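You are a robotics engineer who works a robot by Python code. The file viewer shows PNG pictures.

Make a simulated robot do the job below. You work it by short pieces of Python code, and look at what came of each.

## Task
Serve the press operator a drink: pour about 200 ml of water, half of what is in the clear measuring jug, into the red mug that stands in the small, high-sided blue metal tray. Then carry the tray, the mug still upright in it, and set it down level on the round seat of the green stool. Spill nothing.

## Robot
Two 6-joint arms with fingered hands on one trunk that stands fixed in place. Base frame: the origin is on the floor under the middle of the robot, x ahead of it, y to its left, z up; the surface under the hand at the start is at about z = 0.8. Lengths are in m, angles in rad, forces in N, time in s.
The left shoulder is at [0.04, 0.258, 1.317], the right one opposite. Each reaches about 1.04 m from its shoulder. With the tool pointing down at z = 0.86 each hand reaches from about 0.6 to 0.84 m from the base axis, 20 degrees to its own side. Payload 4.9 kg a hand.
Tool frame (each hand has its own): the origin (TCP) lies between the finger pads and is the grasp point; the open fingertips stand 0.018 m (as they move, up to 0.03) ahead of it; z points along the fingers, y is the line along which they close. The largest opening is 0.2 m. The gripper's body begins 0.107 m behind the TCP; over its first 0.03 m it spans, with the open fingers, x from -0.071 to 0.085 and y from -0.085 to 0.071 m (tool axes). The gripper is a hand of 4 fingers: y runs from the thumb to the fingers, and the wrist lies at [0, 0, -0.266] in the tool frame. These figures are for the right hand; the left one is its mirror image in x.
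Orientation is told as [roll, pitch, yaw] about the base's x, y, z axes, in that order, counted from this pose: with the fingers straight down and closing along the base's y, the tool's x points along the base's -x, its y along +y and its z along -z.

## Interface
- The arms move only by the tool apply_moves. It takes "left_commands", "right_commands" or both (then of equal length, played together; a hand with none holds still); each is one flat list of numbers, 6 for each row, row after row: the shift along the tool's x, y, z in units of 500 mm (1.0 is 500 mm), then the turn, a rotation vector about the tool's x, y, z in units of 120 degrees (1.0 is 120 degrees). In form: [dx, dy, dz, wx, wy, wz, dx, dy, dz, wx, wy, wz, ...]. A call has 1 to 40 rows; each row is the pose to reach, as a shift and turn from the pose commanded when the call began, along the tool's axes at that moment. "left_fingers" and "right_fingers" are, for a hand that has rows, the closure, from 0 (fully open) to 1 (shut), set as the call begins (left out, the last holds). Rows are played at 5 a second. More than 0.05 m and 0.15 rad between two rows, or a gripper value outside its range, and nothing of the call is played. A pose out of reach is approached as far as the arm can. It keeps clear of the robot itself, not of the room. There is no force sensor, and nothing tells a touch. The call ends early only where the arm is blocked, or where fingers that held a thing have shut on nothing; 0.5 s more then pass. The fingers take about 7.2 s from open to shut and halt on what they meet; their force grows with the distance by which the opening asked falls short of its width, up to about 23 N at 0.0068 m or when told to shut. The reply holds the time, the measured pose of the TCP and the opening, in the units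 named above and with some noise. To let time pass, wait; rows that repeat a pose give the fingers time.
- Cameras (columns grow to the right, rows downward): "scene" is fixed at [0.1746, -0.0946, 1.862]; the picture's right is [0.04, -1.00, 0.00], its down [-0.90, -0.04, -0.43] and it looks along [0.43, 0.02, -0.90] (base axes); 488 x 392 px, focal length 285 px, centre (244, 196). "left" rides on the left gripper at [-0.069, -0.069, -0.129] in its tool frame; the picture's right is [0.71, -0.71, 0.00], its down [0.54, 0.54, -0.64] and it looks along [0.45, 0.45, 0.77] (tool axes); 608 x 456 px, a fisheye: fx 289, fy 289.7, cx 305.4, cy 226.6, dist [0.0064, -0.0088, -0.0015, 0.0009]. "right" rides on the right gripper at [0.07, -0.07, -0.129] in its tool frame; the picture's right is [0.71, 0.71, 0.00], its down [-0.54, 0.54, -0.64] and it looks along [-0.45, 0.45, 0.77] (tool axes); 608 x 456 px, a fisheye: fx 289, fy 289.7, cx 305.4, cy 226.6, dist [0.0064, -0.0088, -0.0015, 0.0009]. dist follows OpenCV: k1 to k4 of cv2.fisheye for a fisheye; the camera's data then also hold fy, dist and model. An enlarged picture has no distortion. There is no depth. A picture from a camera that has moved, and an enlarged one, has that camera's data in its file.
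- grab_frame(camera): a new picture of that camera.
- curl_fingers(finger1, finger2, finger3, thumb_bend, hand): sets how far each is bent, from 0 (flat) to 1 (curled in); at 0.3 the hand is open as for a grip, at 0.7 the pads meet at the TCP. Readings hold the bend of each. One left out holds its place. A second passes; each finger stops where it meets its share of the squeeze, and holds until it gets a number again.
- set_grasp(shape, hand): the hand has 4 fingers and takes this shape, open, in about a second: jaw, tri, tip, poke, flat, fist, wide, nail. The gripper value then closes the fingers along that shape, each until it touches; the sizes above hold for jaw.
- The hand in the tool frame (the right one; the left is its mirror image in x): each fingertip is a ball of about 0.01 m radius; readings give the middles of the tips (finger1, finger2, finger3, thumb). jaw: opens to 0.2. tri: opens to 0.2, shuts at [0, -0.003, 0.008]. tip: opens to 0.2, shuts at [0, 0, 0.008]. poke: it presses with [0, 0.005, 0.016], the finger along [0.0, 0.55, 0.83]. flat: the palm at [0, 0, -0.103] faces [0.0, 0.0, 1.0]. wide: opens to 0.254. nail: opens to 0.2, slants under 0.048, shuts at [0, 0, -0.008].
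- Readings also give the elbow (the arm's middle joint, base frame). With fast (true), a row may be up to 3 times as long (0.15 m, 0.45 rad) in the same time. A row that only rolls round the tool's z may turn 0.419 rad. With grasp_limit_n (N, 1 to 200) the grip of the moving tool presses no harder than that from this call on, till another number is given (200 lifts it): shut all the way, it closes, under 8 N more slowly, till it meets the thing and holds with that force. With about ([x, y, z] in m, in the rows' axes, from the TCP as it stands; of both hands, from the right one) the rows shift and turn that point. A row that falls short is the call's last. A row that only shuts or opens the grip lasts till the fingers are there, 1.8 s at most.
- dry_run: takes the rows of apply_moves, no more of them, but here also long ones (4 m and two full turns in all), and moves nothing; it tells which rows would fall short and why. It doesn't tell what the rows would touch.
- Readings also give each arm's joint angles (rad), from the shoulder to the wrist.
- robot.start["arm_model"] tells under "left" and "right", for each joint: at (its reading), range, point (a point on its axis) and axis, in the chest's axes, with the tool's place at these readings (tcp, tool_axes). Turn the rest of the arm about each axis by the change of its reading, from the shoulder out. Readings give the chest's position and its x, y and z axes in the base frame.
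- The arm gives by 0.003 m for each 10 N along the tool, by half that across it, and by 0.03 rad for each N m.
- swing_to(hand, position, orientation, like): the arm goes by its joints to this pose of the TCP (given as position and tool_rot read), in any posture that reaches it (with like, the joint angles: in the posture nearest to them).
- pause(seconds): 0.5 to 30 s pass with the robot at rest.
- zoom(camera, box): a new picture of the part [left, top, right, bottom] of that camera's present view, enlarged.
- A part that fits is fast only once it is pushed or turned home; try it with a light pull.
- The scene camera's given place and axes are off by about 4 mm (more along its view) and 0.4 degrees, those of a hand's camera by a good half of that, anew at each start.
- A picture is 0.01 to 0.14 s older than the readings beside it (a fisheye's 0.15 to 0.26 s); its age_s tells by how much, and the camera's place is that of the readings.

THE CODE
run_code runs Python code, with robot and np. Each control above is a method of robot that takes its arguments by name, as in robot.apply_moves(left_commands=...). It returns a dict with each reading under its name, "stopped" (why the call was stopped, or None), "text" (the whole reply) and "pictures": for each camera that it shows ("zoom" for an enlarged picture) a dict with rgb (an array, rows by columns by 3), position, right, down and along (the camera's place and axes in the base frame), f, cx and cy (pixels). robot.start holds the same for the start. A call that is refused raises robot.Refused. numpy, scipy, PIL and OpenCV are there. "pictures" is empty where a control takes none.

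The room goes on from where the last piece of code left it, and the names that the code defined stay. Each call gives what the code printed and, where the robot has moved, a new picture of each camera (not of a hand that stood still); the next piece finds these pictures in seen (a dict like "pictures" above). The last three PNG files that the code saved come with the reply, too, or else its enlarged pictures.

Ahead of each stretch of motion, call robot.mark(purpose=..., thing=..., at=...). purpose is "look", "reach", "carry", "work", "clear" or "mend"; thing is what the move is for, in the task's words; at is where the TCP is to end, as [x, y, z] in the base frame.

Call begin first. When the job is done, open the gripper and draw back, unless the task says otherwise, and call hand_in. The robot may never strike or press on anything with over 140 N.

Request:
begin()

```text
The code runs in /workdir/runs/start0.
t: 0.0
left_position: [0.4451, 0.405, 1.1951]
left_tool_rot: [-0.001, -0.001, 0.002]
left_gripper_width: 0.1996
left_shape: jaw
left_bend: [0.3, 0.3, 0.3, 0.3]
left_fingertips: [[-0.1107, 0.0, 0.0078], [0.0003, 0.1094, 0.008], [0.1094, -0.0002, 0.0082], [-0.0005, -0.1098, 0.0083]]
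left_joint angles: [-0.031, 2.386, 0.0, 2.061, -1.232, 1.41, -1.618]
left_elbow: [0.0809, 0.5148, 1.5892]
right_position: [0.5071, -0.5756, 1.1941]
right_tool_rot: [0.001, 0.001, -0.512]
right_gripper_width: 0.1999
right_shape: jaw
right_bend: [0.3, 0.3, 0.3, 0.3]
right_fingertips: [[0.1087, -0.0003, 0.0077], [-0.0004, 0.1088, 0.0078], [-0.1086, 0.0002, 0.0085], [0.0005, -0.1107, 0.0088]]
right_joint angles: [-0.185, 2.19, 0.0, 1.609, -1.445, 1.63, 1.627]
right_elbow: [0.1122, -0.5637, 1.5242]
chest position: [-0.0004, -0.0005, 1.3169]
chest axes: [[1.0, 0.0, 0.0], [0.0, 1.0, 0.0], [0.0, 0.0, 1.0]]
at 0 s; pictures: scene, right, left
```

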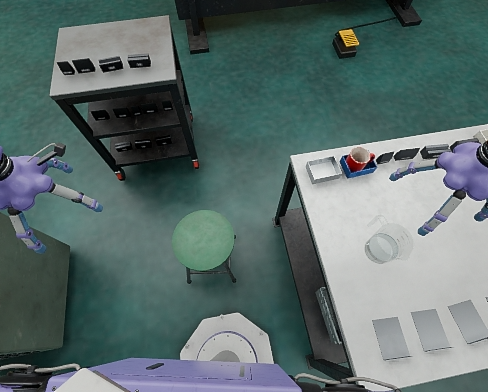

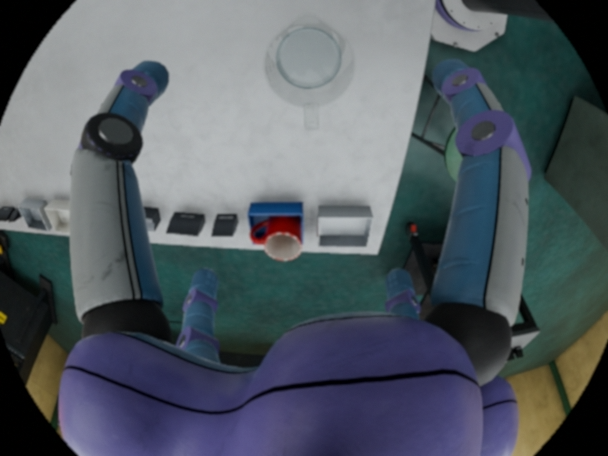

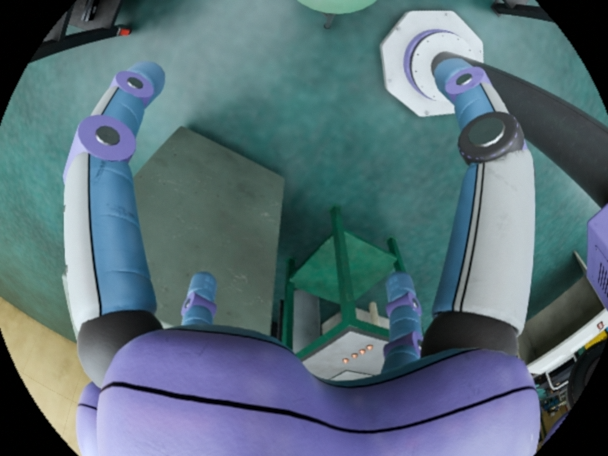

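```python
import json
from PIL import Image
s=robot.start
for k,v in s.items():
    if k not in('pictures','text'): print(k,v)
for c,p in s['pictures'].items():
    print(c,{k:v for k,v in p.items() if k!='rgb'})
z1=robot.zoom(camera='scene',box=[350,205,430,275])
z2=robot.zoom(camera='scene',box=[320,130,400,195])
z3=robot.zoom(camera='scene',box=[160,200,250,290])
print(z1['text'])
print({k:v for k,v in z1['pictures']['zoom'].items() if k!='rgb'}, z1['pictures']['zoom']['rgb'].shape)
```

```text
stopped None
t 0.0
left_position [0.4451, 0.405, 1.1951]
left_tool_rot [-0.001, -0.001, 0.002]
left_gripper_width 0.1996
left_shape jaw
left_bend [0.3, 0.3, 0.3, 0.3]
left_fingertips [[-0.1107, 0.0, 0.0078], [0.0003, 0.1094, 0.008], [0.1094, -0.0002, 0.0082], [-0.0005, -0.1098, 0.0083]]
left_joint angles [-0.031, 2.386, 0.0, 2.061, -1.232, 1.41, -1.618]
left_elbow [0.0809, 0.5148, 1.5892]
right_position [0.5071, -0.5756, 1.1941]
right_tool_rot [0.001, 0.001, -0.512]
right_gripper_width 0.1999
right_shape jaw
right_bend [0.3, 0.3, 0.3, 0.3]
right_fingertips [[0.1087, -0.0003, 0.0077], [-0.0004, 0.1088, 0.0078], [-0.1086, 0.0002, 0.0085], [0.0005, -0.1107, 0.0088]]
right_joint angles [-0.185, 2.19, 0.0, 1.609, -1.445, 1.63, 1.627]
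right_elbow [0.1122, -0.5637, 1.5242]
chest position [-0.0004, -0.0005, 1.3169]
chest axes [[1.0, 0.0, 0.0], [0.0, 1.0, 0.0], [0.0, 0.0, 1.0]]
arm_model {'left': {'at': [-0.03142, 2.38534, 0.0, 2.06054, -1.2329, 1.4104, -1.61844], 'range': [[-1.15192, 2.96706], [-0.40143, 2.56563], [0.0, 0.0], [0.03491, 2.51327], [-2.86234, 2.86234], [-2.86234, 2.86234], [-3.00197, 3.00197]], 'point': [[0.04, 0.1816, 0.0], [0.04, 0.2581, 0.0], [0.0426, 0.3349, 0.0814], [0.0813, 0.5141, 0.2703], [0.2083, 0.4929, 0.2437], [0.444, 0.4056, 0.1437], [0.444, 0.4056, 0.0887]], 'axis': [[0.0, -1.0, 0.0], [0.9995, 0.0, -0.0315], [0.0, 0.0, 0.0], [-0.0216, 0.7274, -0.6858], [-0.8712, 0.3228, 0.3698], [-0.0413, 0.8649, 0.5002], [-0.0001, 0.0, 1.0]], 'slides': [False, False, False, False, False, False, False], 'tcp': [0.444, 0.4056, -0.122], 'tool_axes': [[-1.0, 0.0, -0.0001], [0.0, 1.0, 0.0], [0.0001, 0.0, -1.0]]}, 'right': {'at': [-0.185, 2.19126, 0.0, 1.60989, -1.44443, 1.62944, 1.627], 'range': [[-1.15192, 2.96706], [-0.40143, 2.56563], [0.0, 0.0], [0.03491, 2.51327], [-2.86234, 2.86234], [-2.86234, 2.86234], [-3.00197, 3.00197]], 'point': [[0.04, -0.1817, 0.0], [0.04, -0.2581, 0.0], [0.052, -0.3492, 0.064], [0.1121, -0.5617, 0.2072], [0.2414, -0.5843, 0.1994], [0.506, -0.5757, 0.1437], [0.506, -0.5757, 0.0887]], 'axis': [[0.0, -1.0, 0.0], [-0.9829, 0.0, 0.184], [0.0, 0.0, 0.0], [0.1497, 0.5814, 0.7997], [0.978, 0.0318, -0.2062], [0.3807, 0.7777, -0.5002], [0.0, -0.0001, -1.0]], 'slides': [False, False, False, False, False, False, False], 'tcp': [0.506, -0.5757, -0.122], 'tool_axes': [[-0.8721, 0.4894, -0.0001], [0.4894, 0.8721, 0.0], [0.0, -0.0001, -1.0]]}}
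scene {'position': array([ 0.1746, -0.0946,  1.862 ]), 'right': array([ 0.0446, -0.999 ,  0.    ]), 'down': array([-0.9013, -0.0402, -0.4313]), 'along': array([ 0.4308,  0.0192, -0.9022]), 'f': 285.4, 'cx': 244.0, 'cy': 196.0, 'age_s': 0.024}
right {'position': array([ 0.411 , -0.6016,  1.3241]), 'right': array([-2.717e-01,  9.624e-01,  9.000e-04]), 'down': array([0.7378, 0.2076, 0.6424]), 'along': array([ 0.618 ,  0.1752, -0.7664]), 'f': 289.0, 'cx': 305.4, 'cy': 226.6, 'fy': 289.7, 'dist': array([ 0.0064, -0.0088, -0.0015,  0.0009]), 'model': 'fisheye', 'age_s': 0.216}
left {'position': array([0.5141, 0.3362, 1.3247]), 'right': array([-7.078e-01, -7.064e-01, -2.000e-04]), 'down': array([-0.5411,  0.542 ,  0.6431]), 'along': array([-0.4543,  0.4552, -0.7658]), 'f': 289.0, 'cx': 305.4, 'cy': 226.6, 'fy': 289.7, 'dist': array([ 0.0064, -0.0088, -0.0015,  0.0009]), 'model': 'fisheye', 'age_s': 0.247}
5.60 times; it has an f, cx and cy of its own
{'position': array([ 0.1746, -0.0946,  1.862 ]), 'right': array([ 0.0446, -0.999 ,  0.    ]), 'down': array([-0.9013, -0.0402, -0.4313]), 'along': array([ 0.4308,  0.0192, -0.9022]), 'f': 1598.0, 'cx': -573.6, 'cy': -50.4, 'age_s': 0.024} (392, 488, 3)
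at 0 s; pictures: 002_zoom.png, 003_zoom.png, 004_zoom.png
```

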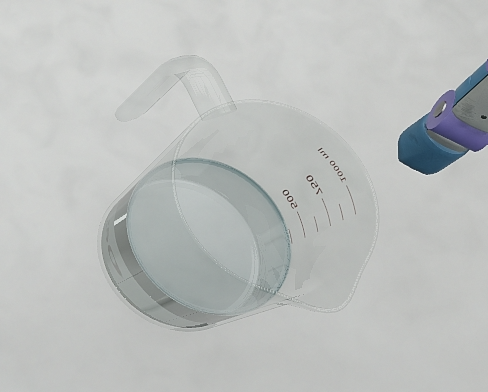

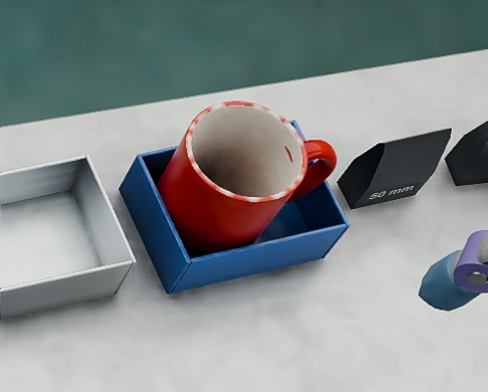

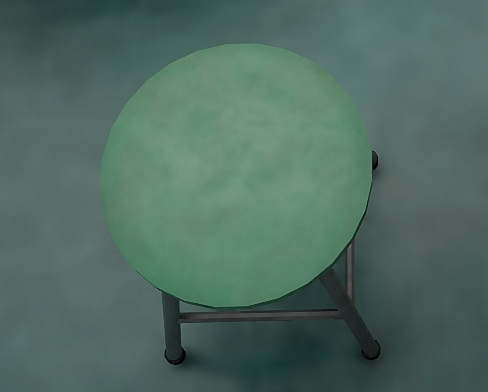

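```python
z4=robot.zoom(camera='right',box=[245,5,375,140])
z5=robot.zoom(camera='right',box=[230,185,330,275])
z6=robot.zoom(camera='left',box=[270,0,400,60])
for z in (z4,z5,z6):
    print(z['text'])
    print({k:v for k,v in z['pictures']['zoom'].items() if k!='rgb'}, z['pictures']['zoom']['rgb'].shape)
```

```text
3.10 times; it has an f, cx and cy of its own
{'position': array([ 0.411 , -0.6016,  1.3241]), 'right': array([-2.717e-01,  9.624e-01,  9.000e-04]), 'down': array([0.7378, 0.2076, 0.6424]), 'along': array([ 0.618 ,  0.1752, -0.7664]), 'f': 897.3, 'cx': 284.6, 'cy': 884.4, 'age_s': 0.216} (608, 608, 3)
5.92 times; it has an f, cx and cy of its own
{'position': array([ 0.411 , -0.6016,  1.3241]), 'right': array([-2.717e-01,  9.624e-01,  9.000e-04]), 'down': array([0.7378, 0.2076, 0.6424]), 'along': array([ 0.618 ,  0.1752, -0.7664]), 'f': 1710.4, 'cx': 460.6, 'cy': 282.6, 'age_s': 0.216} (608, 608, 3)
3.54 times; it has an f, cx and cy of its own
{'position': array([0.5141, 0.3362, 1.3247]), 'right': array([-7.078e-01, -7.064e-01, -2.000e-04]), 'down': array([-0.5411,  0.542 ,  0.6431]), 'along': array([-0.4543,  0.4552, -0.7658]), 'f': 1022.4, 'cx': 160.1, 'cy': 1170.9, 'age_s': 0.247} (608, 608, 3)
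at 0 s; pictures: 005_zoom.png, 006_zoom.png, 007_zoom.png
```

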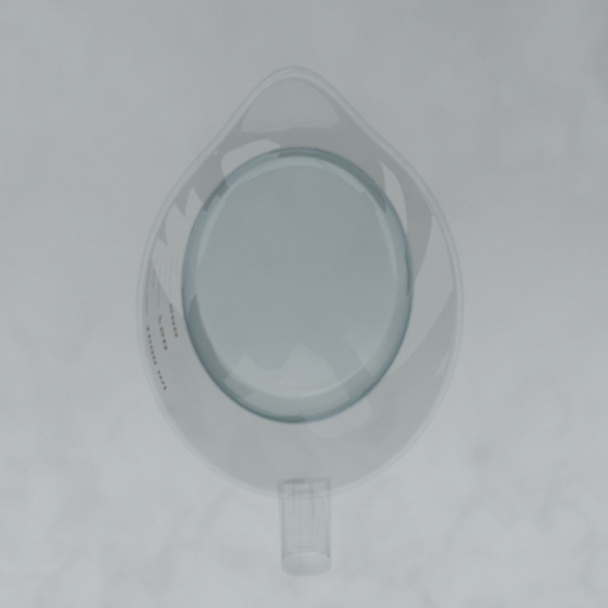

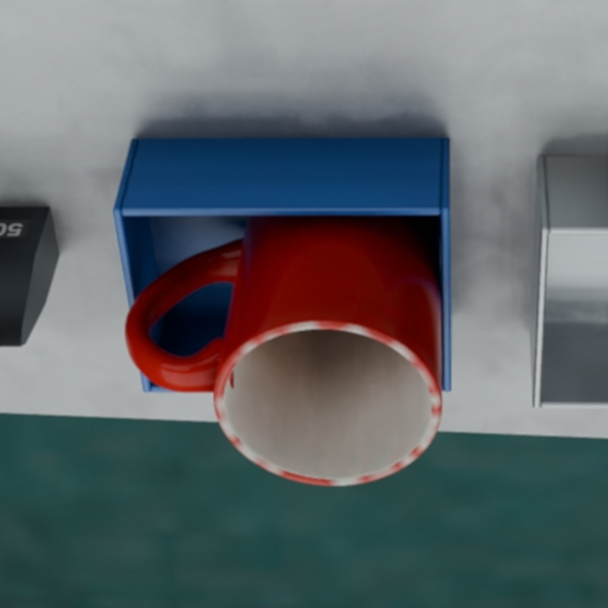

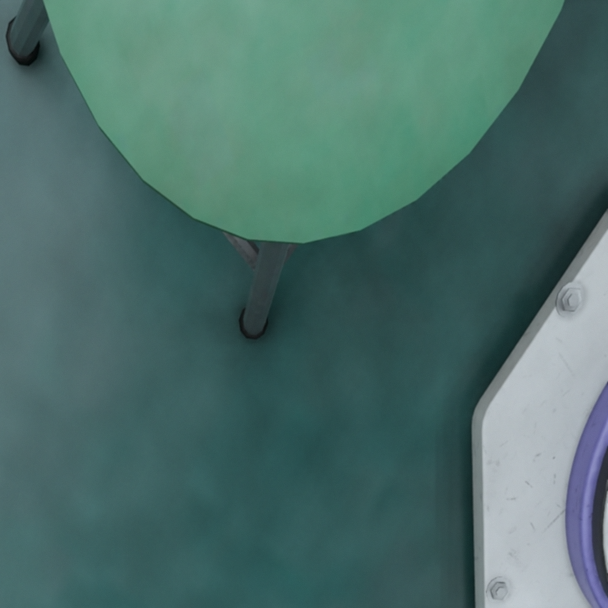

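```python
import cv2
from scipy.spatial.transform import Rotation as Rot
from scipy.optimize import least_squares
np.set_printoptions(precision=4,suppress=True)
def Z(z): return z['pictures']['zoom']
def ray(c,u,v):
    if c.get('model')=='fisheye':
        K=np.array([[c['f'],0,c['cx']],[0,c['fy'],c['cy']],[0,0,1.]])
        xy=cv2.fisheye.undistortPoints(np.array([[[u,v]]],float),K,np.array(c['dist'],float))[0,0]
    else:
        xy=[(u-c['cx'])/c['f'],(v-c['cy'])/c['f']]
    d=np.array(c['along'])+xy[0]*np.array(c['right'])+xy[1]*np.array(c['down'])
    return np.array(c['position']),d/np.linalg.norm(d)
def proj(c,P):
    P=np.atleast_2d(P)-np.array(c['position'])
    x=P@c['right'];y=P@c['down'];z=P@c['along']
    if c.get('model')=='fisheye':
        r=np.hypot(x,y);th=np.arctan2(r,z);k=c['dist']
        td=th*(1+k[0]*th**2+k[1]*th**4+k[2]*th**6+k[3]*th**8)
        return np.c_[c['cx']+c['f']*td*x/r,c['cy']+c['fy']*td*y/r]
    return np.c_[c['cx']+c['f']*x/z,c['cy']+c['f']*y/z]
def onz(c,u,v,z):
    o,d=ray(c,u,v); return o+d*(z-o[2])/d[2]
def tri(obs):
    A=np.zeros((3,3));b=np.zeros(3);rs=[]
    for c,u,v in obs:
        o,d=ray(c,u,v);M=np.eye(3)-np.outer(d,d);A+=M;b+=M@o;rs.append((o,M))
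    P=np.linalg.solve(A,b)
    return P,[round(float(np.linalg.norm(M@(P-o))),4) for o,M in rs]
c1,c2,c3,c4,c5,c6=map(Z,(z1,z2,z3,z4,z5,z6))
print('tray top near-left',tri([(c2,190,260),(c5,448,212)]))
print('tray top near-right',tri([(c2,349,225),(c5,116,211)]))
print('tray top far-left',tri([(c2,138,155),(c5,449,389)]))
print('tray top far-right',tri([(c2,295,121),(c5,145,390)]))
print('tray bot near-left',tri([(c2,168,294),(c5,448,139)]))
print('tray bot near-right',tri([(c2,323,258),(c5,133,139)]))
print('mug top center',tri([(c2,246,151),(c5,328,403)]))
print('spout',tri([(c1,340,310),(c4,294,67)]))
print('handle base',tri([(c1,217,110),(c4,305,482)]))
print('grey top near right',tri([(c2,134,261),(c5,543,229)]))
print('grey top far right',tri([(c2,87,156),(c5,535,406)]))
print('grey bot near right',tri([(c2,115,294),(c5,540,156)]))
def big(c,name,k=2):
    Image.fromarray(c['rgb']).resize((c['rgb'].shape[1]*k,c['rgb'].shape[0]*k),Image.LANCZOS).save(name)
def enh(c,name,k=2,lo=120,hi=230):
    a=np.clip((c['rgb'].astype(float)-lo)/(hi-lo)*255,0,255).astype(np.uint8)
    Image.fromarray(a).resize((a.shape[1]*k,a.shape[0]*k),Image.LANCZOS).save(name)
enh(c1,'a.png',2,130,225);enh(c4,'b.png',2,110,185)
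```

```text
tray top near-left (array([ 0.777 , -0.5054,  0.8433]), [0.007, 0.007])
tray top near-right (array([ 0.8143, -0.6205,  0.8363]), [0.007, 0.007])
tray top far-left (array([ 0.8656, -0.4807,  0.8373]), [0.0065, 0.0065])
tray top far-right (array([ 0.9025, -0.5967,  0.8333]), [0.0066, 0.0066])
tray bot near-left (array([ 0.776 , -0.5054,  0.7986]), [0.0063, 0.0063])
tray bot near-right (array([ 0.8131, -0.6205,  0.7929]), [0.007, 0.007])
mug top center (array([ 0.8369, -0.5335,  0.8887]), [0.0066, 0.0066])
spout (array([ 0.399 , -0.6009,  0.9631]), [0.0036, 0.0036])
handle base (array([ 0.5206, -0.5622,  0.9398]), [0.0071, 0.0071])
grey top near right (array([ 0.7776, -0.4692,  0.8391]), [0.0064, 0.0064])
grey top far right (array([ 0.864 , -0.4452,  0.8374]), [0.0056, 0.0056])
grey bot near right (array([ 0.7757, -0.4691,  0.7964]), [0.0063, 0.0063])
at 0 s; pictures: a.png, b.png
```

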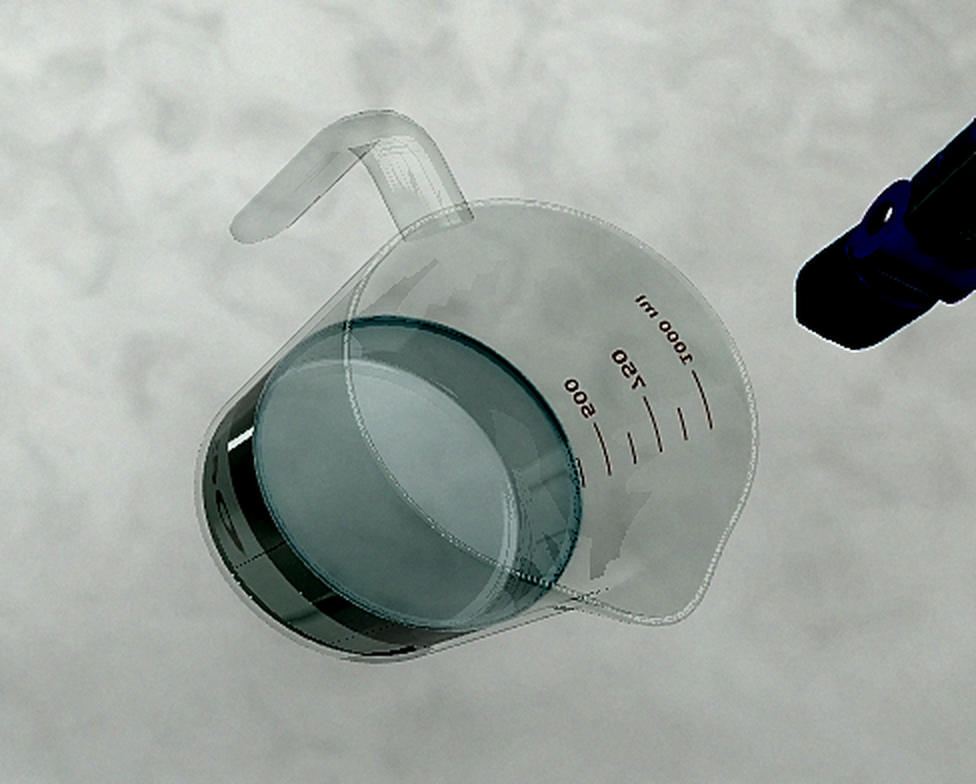

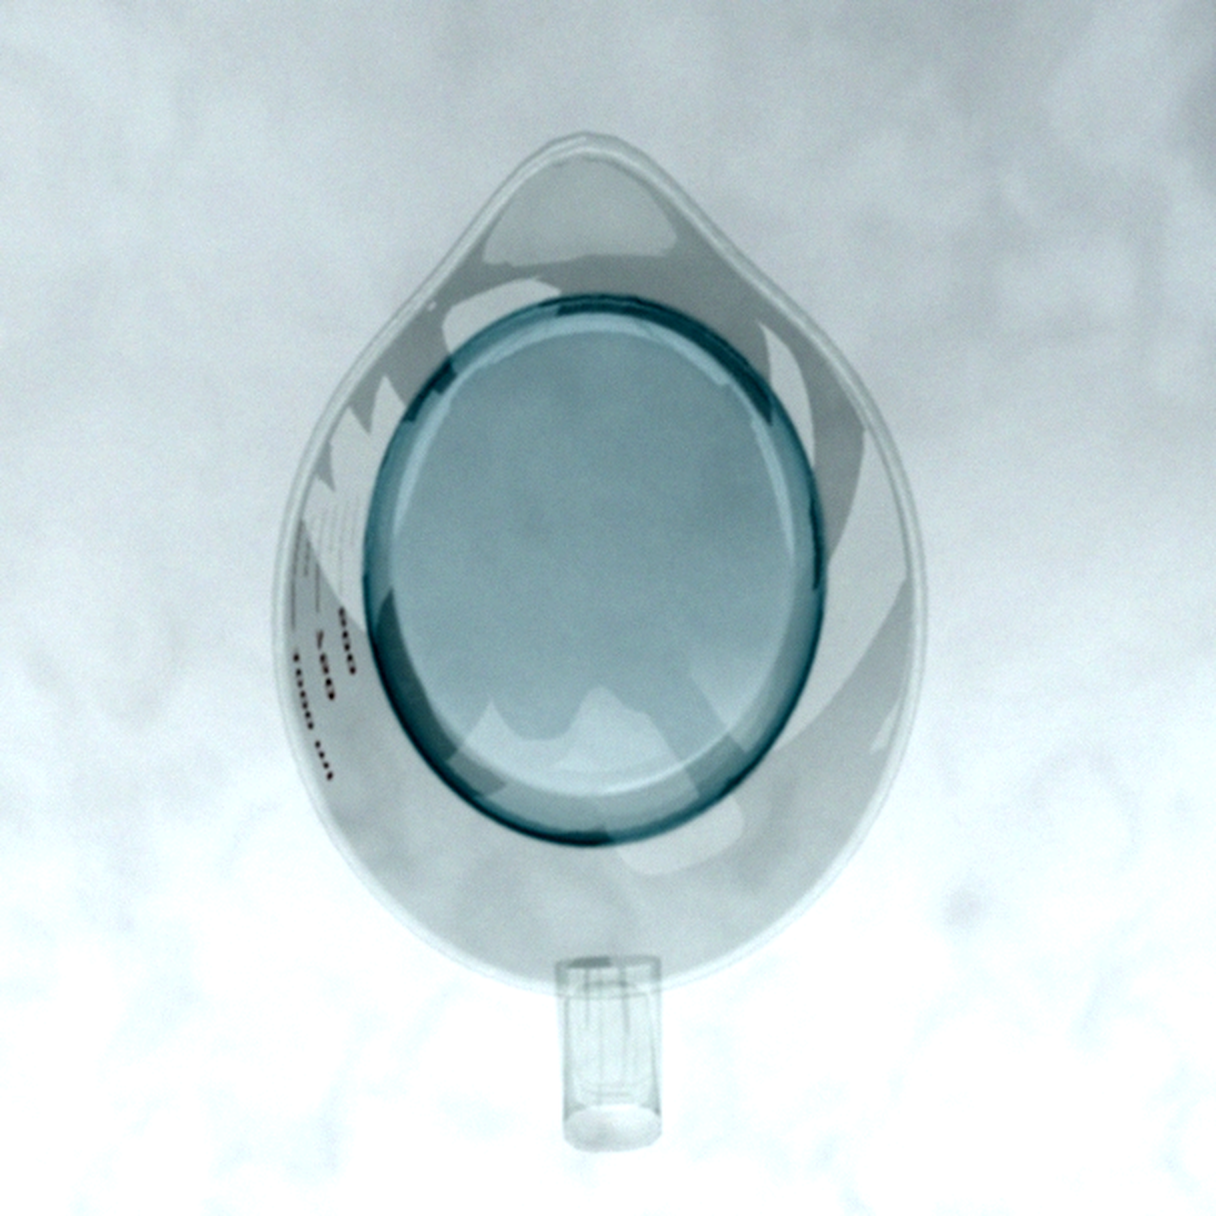

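```python
c7=Z(robot.zoom(camera='scene',box=[380,135,488,243]))
c8=Z(robot.zoom(camera='scene',box=[0,140,115,260]))
c9=Z(robot.zoom(camera='scene',box=[175,300,280,380]))
big(c7,'a.png');big(c8,'b.png');big(c9,'c.png')
```

```text
at 0 s; pictures: a.png, b.png, c.png
```

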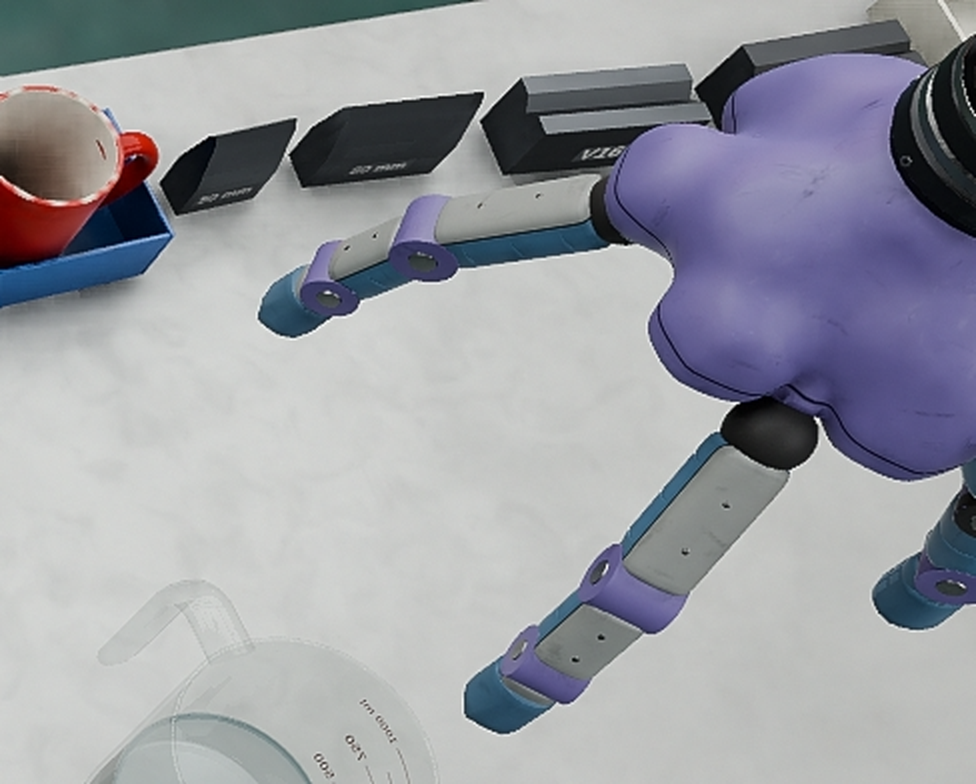

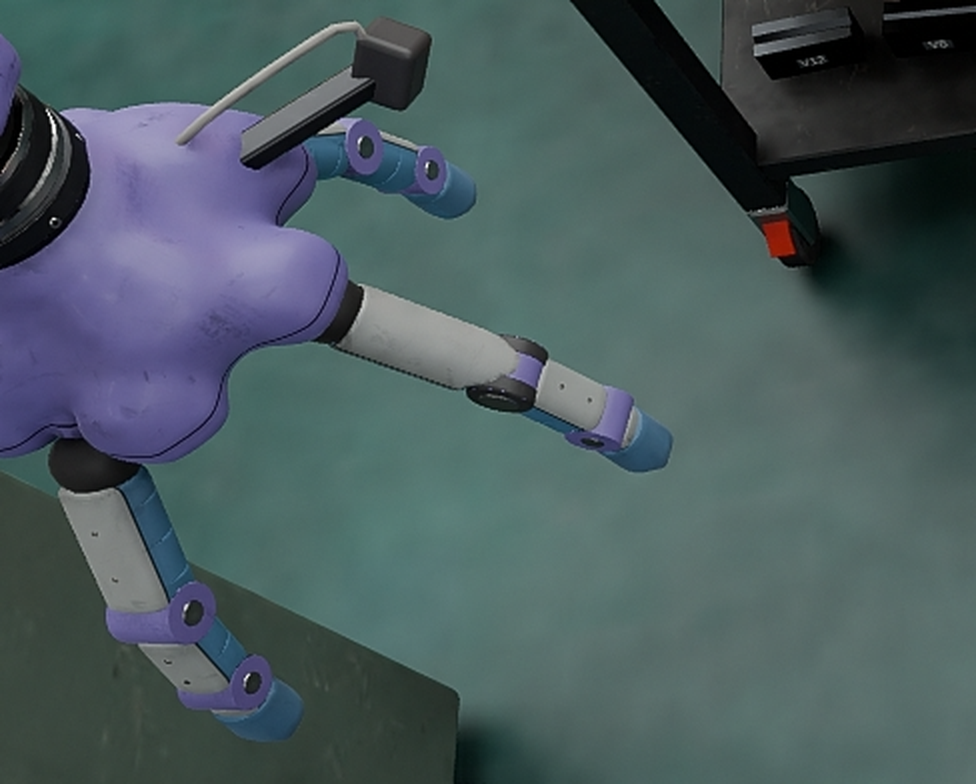

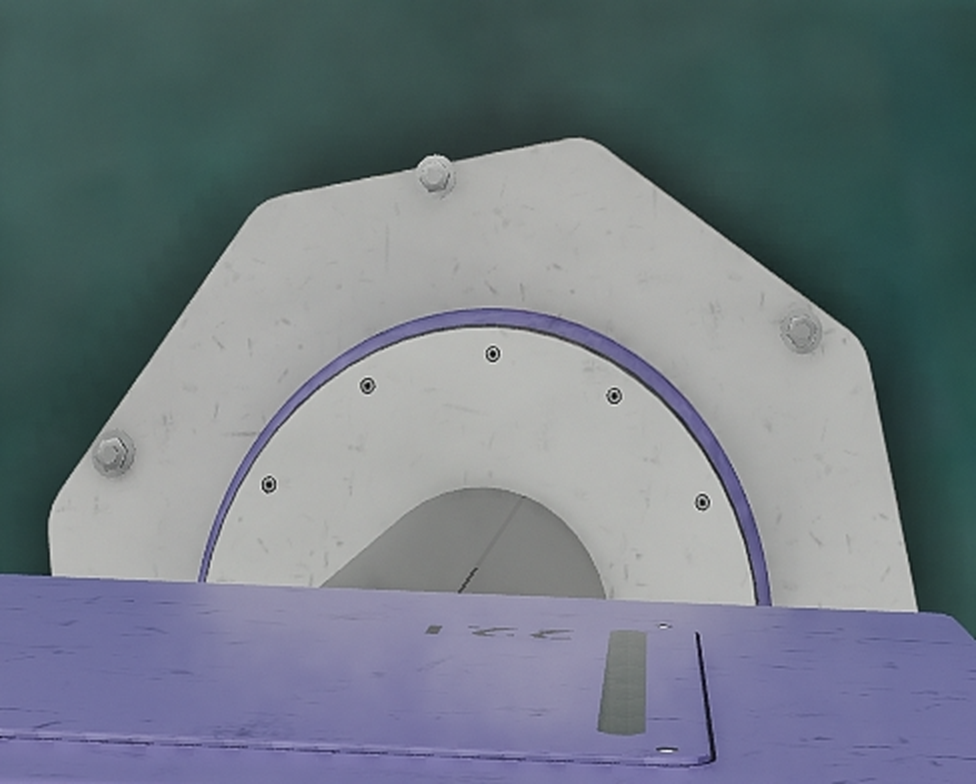

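```python
R0=np.diag([-1.,1,-1])
def Rtool(rpy): return Rot.from_euler('xyz',rpy).as_matrix()@R0
def rpy_of(R): return Rot.from_matrix(R@R0.T).as_euler('xyz')
def pose(r,h='right'): return np.array(r[h+'_position']),Rtool(r[h+'_tool_rot'])
def tips(r,h='right'):
    p,R=pose(r,h); return p+np.array(r[h+'_fingertips'])@R.T
def overlay(c,name,balls=(),lines=(),k=2,lo=0,hi=255):
    a=np.clip((c['rgb'].astype(float)-lo)/(hi-lo)*255,0,255).astype(np.uint8)
    a=cv2.resize(a,None,fx=k,fy=k,interpolation=cv2.INTER_CUBIC)
    for P,r in balls:
        uv=proj(c,P)[0]*k
        d=P-c['position'];d/=np.linalg.norm(d);e1=np.cross(d,[.3,.5,.1]);e1/=np.linalg.norm(e1);e2=np.cross(d,e1)
        t=np.linspace(0,2*np.pi,40)
        q=proj(c,P+r*(np.outer(np.cos(t),e1)+np.outer(np.sin(t),e2)))*k
        cv2.polylines(a,[np.round((q-.5)*16).astype(np.int32)],False,(255,255,0),1,cv2.LINE_AA,4)
    for L in lines:
        q=proj(c,L)*k
        cv2.polylines(a,[np.round((q-.5)*16).astype(np.int32)],False,(255,0,255),1,cv2.LINE_AA,4)
    Image.fromarray(a).save(name)
overlay(c7,'a.png',[(P,.01) for P in tips(s)])
overlay(c8,'b.png',[(P,.01) for P in tips(s,'left')]+[(s['pictures']['left']['position'],0.003)])
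overlay(s['pictures']['right'],'c.png',[(P,.01) for P in tips(s)])
for z in (0.05,0.1,0.15):
    pts=np.array([onz(c9,u/2,v/2,z) for u,v in [(269,485),(367.5,386),(493,354),(614.5,396),(702.5,502.5)]])
    f=least_squares(lambda x:np.hypot(pts[:,0]-x[0],pts[:,1]-x[1])-x[2],[0,0,.15]);print(z,f.x,np.degrees(np.arctan2(pts[:,1]-f.x[1],pts[:,0]-f.x[0])))
```

```text
0.05 [ 0.0018 -0.0058  0.1506] [ 60.6029  30.5999   0.5014 -29.5649 -59.5671]
0.1 [ 0.0066 -0.0083  0.1464] [ 60.6029  30.5999   0.5014 -29.5649 -59.5671]
0.15 [ 0.0114 -0.0107  0.1422] [ 60.6029  30.5999   0.5014 -29.5649 -59.5671]
at 0 s; pictures: a.png, b.png, c.png
```

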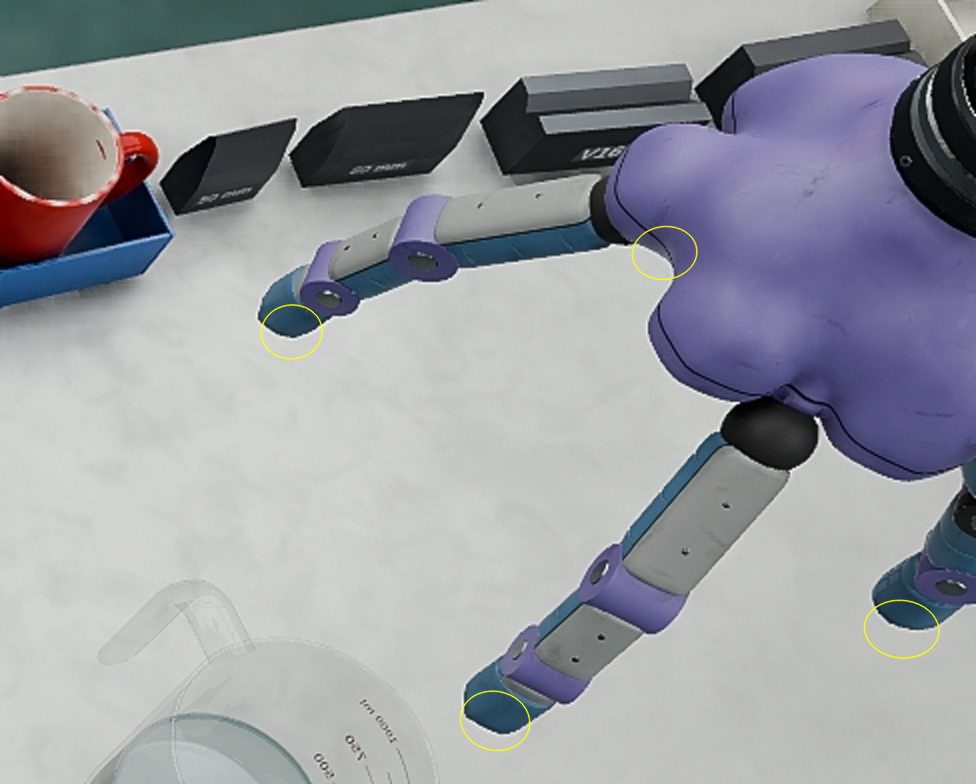

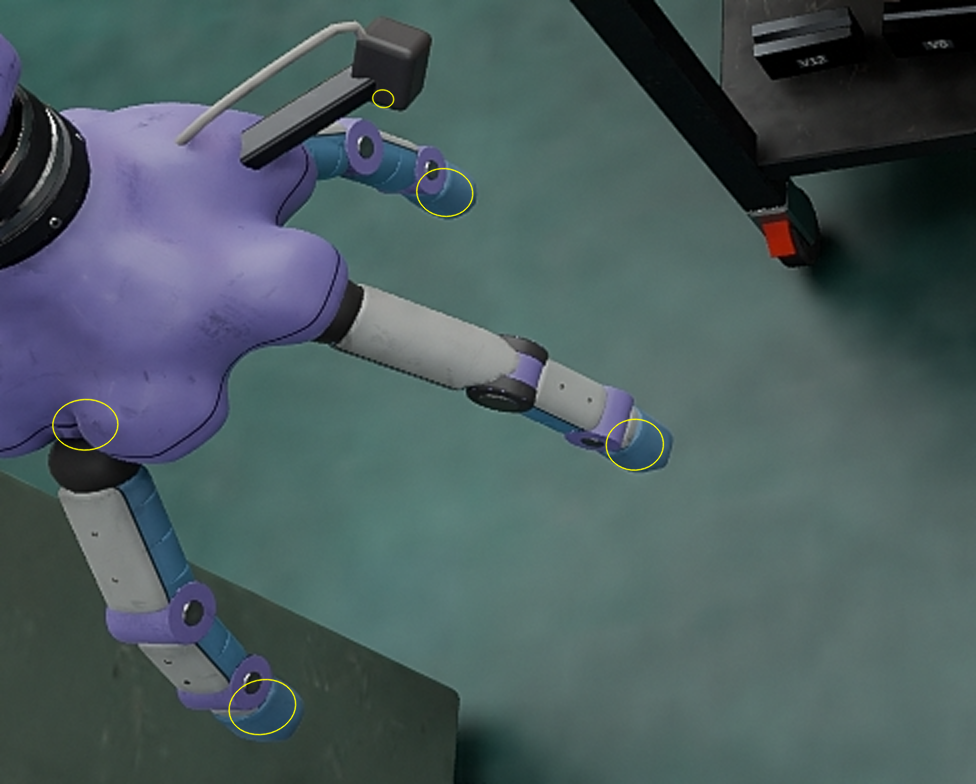

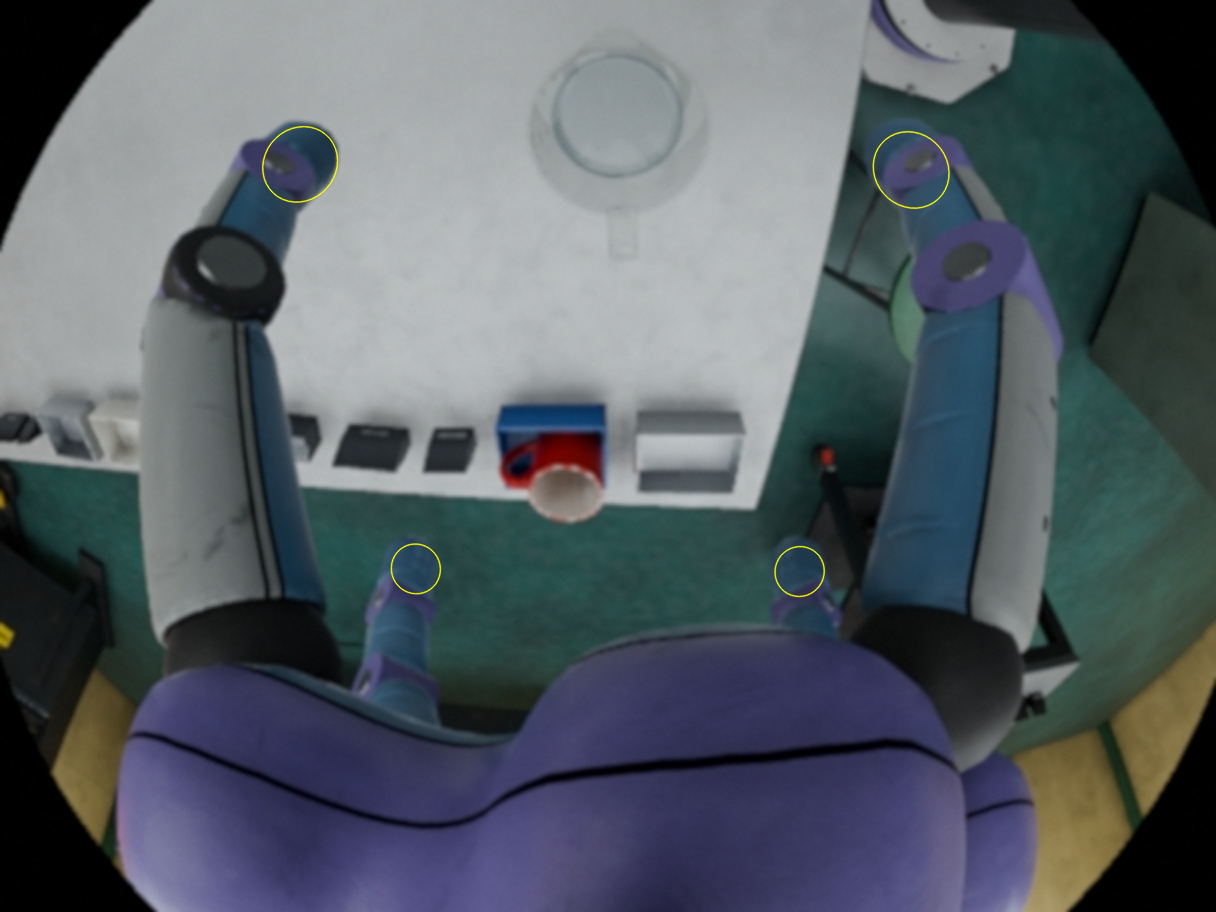

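```python
c10=Z(robot.zoom(camera='right',box=[405,0,525,90]))
c11=Z(robot.zoom(camera='right',box=[400,90,490,200]))
c12=Z(robot.zoom(camera='right',box=[160,180,270,265]))
big(c10,'a.png');enh(c11,'b.png',2,0,160);big(c12,'c.png')
```

```text
at 0 s; pictures: a.png, b.png, c.png
```

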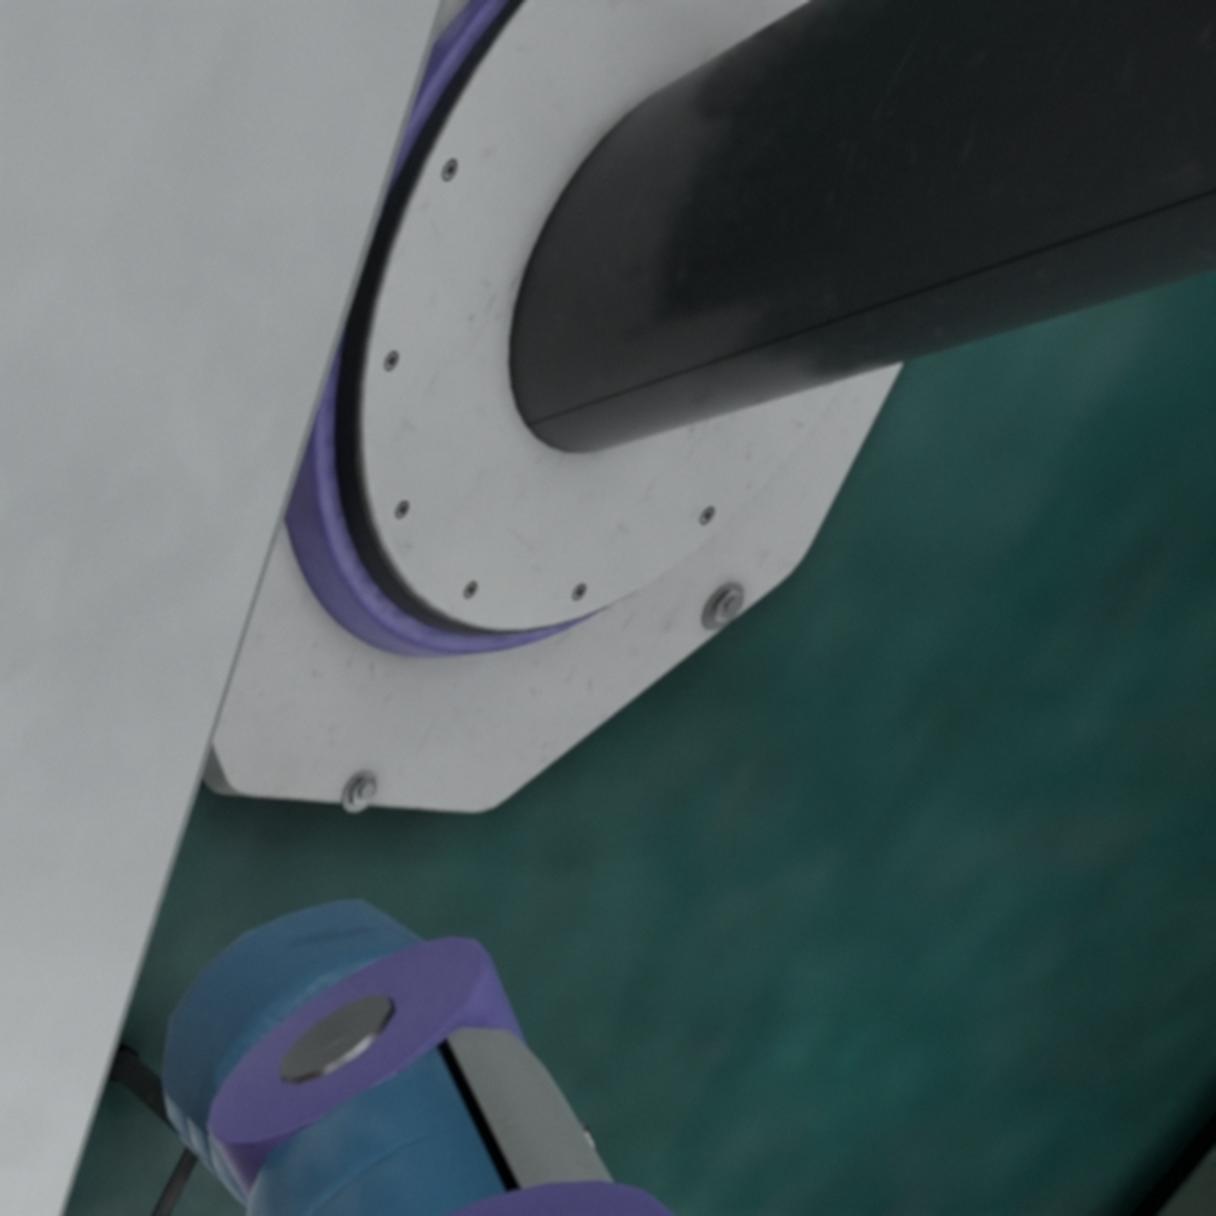

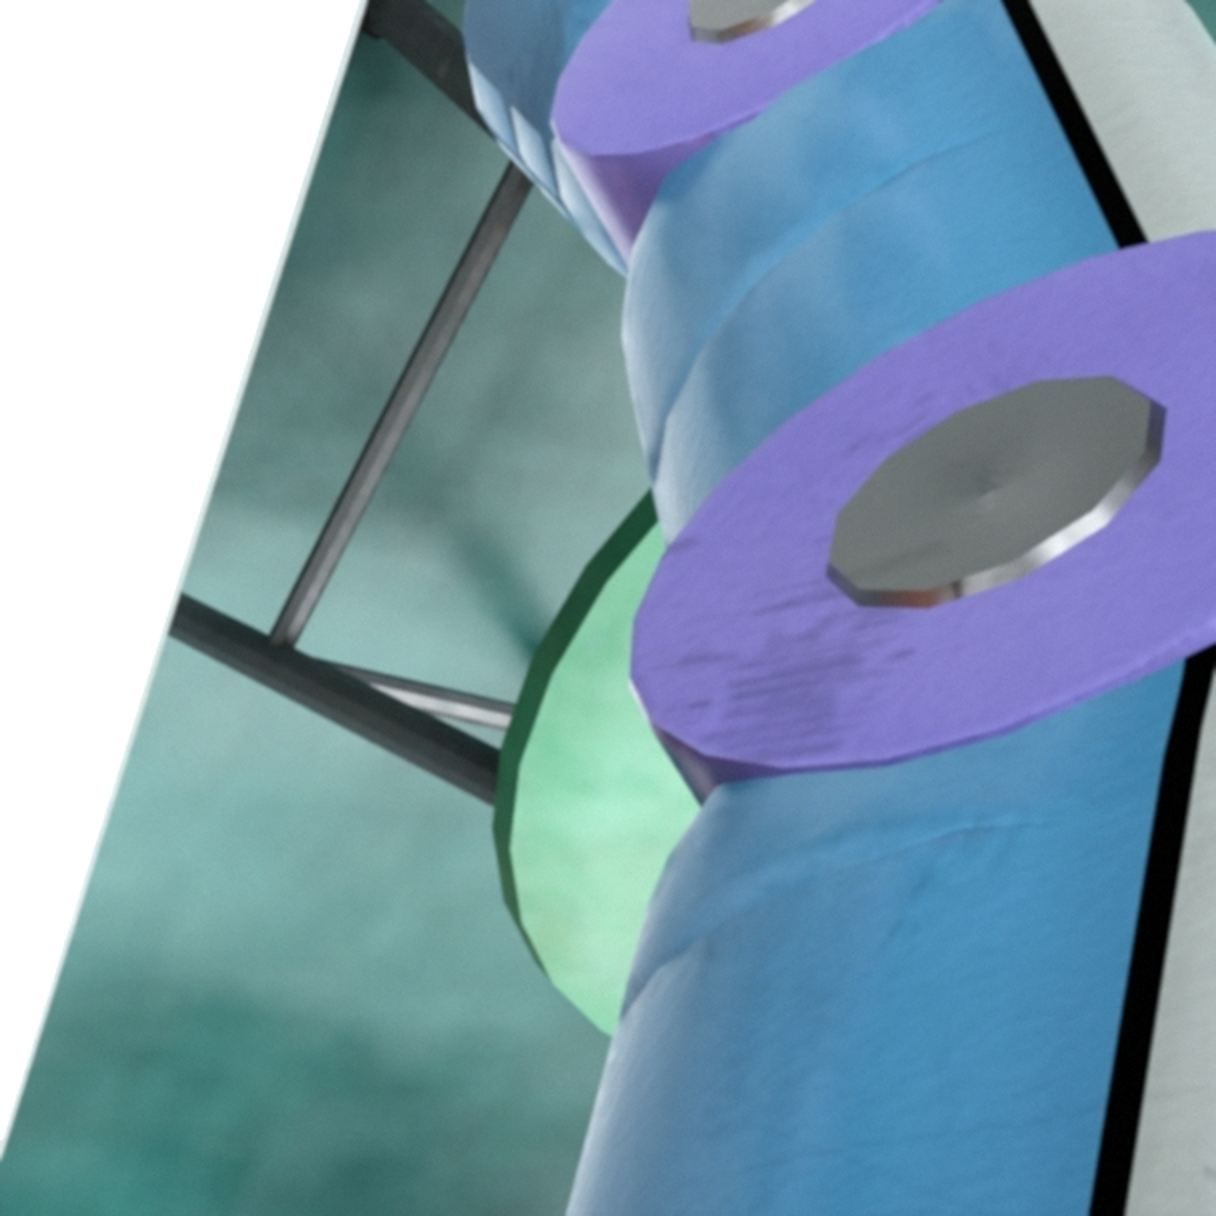

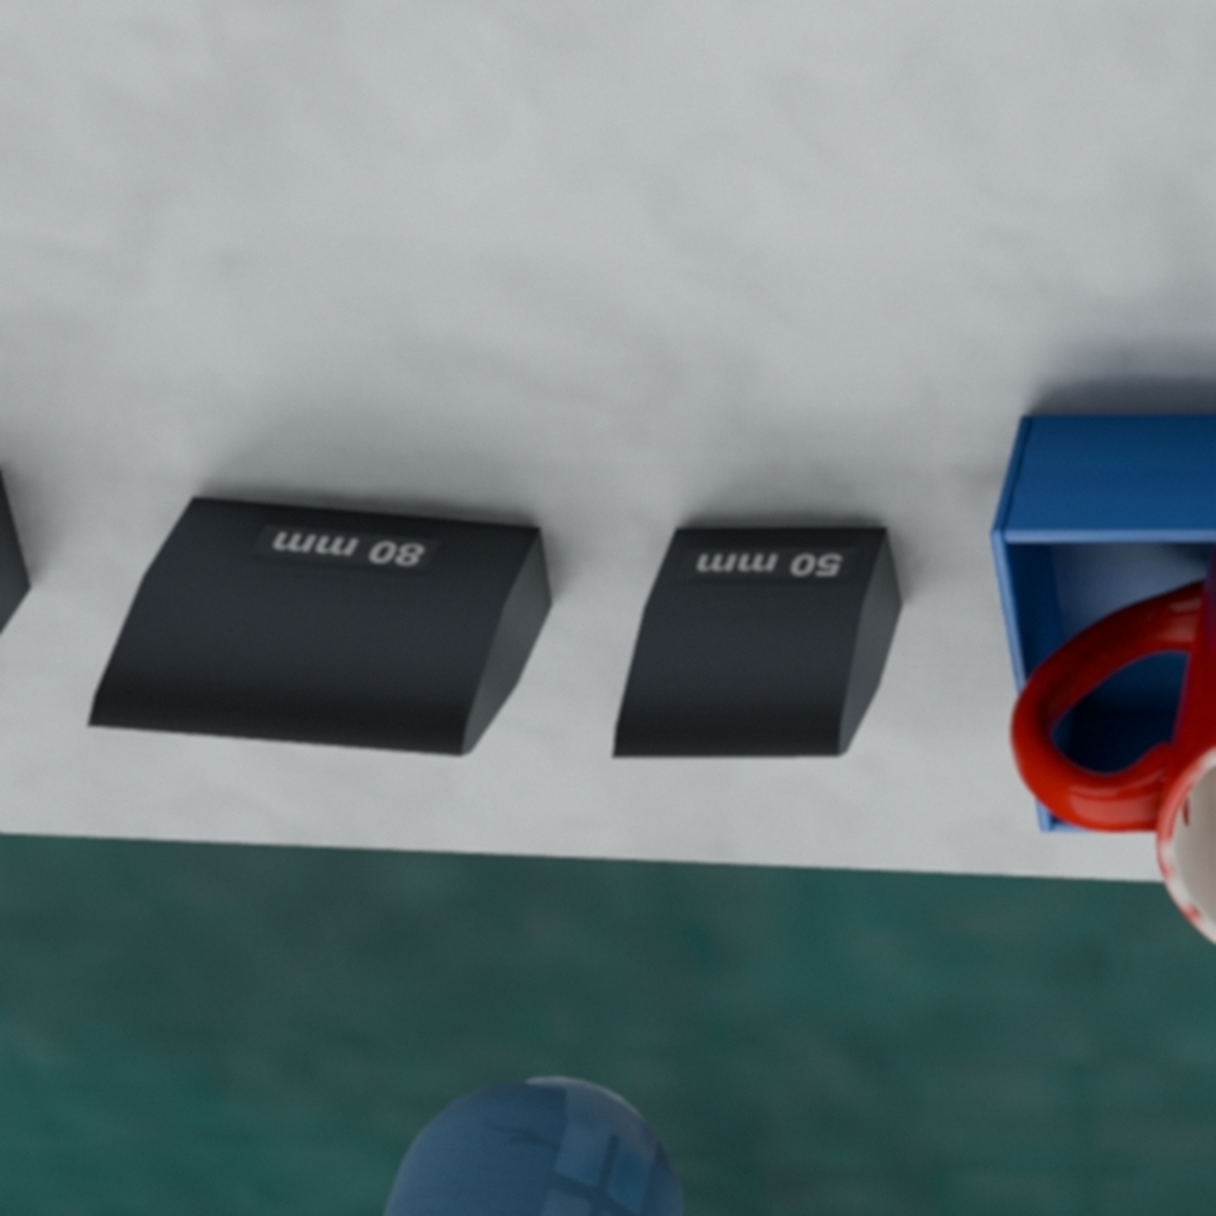

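```python
c13=Z(robot.zoom(camera='left',box=[375,5,490,120]))
big(c13,'a.png');big(c2,'b.png',3);big(c3,'c.png',2)
```

```text
at 0 s; pictures: a.png, b.png, c.png
```

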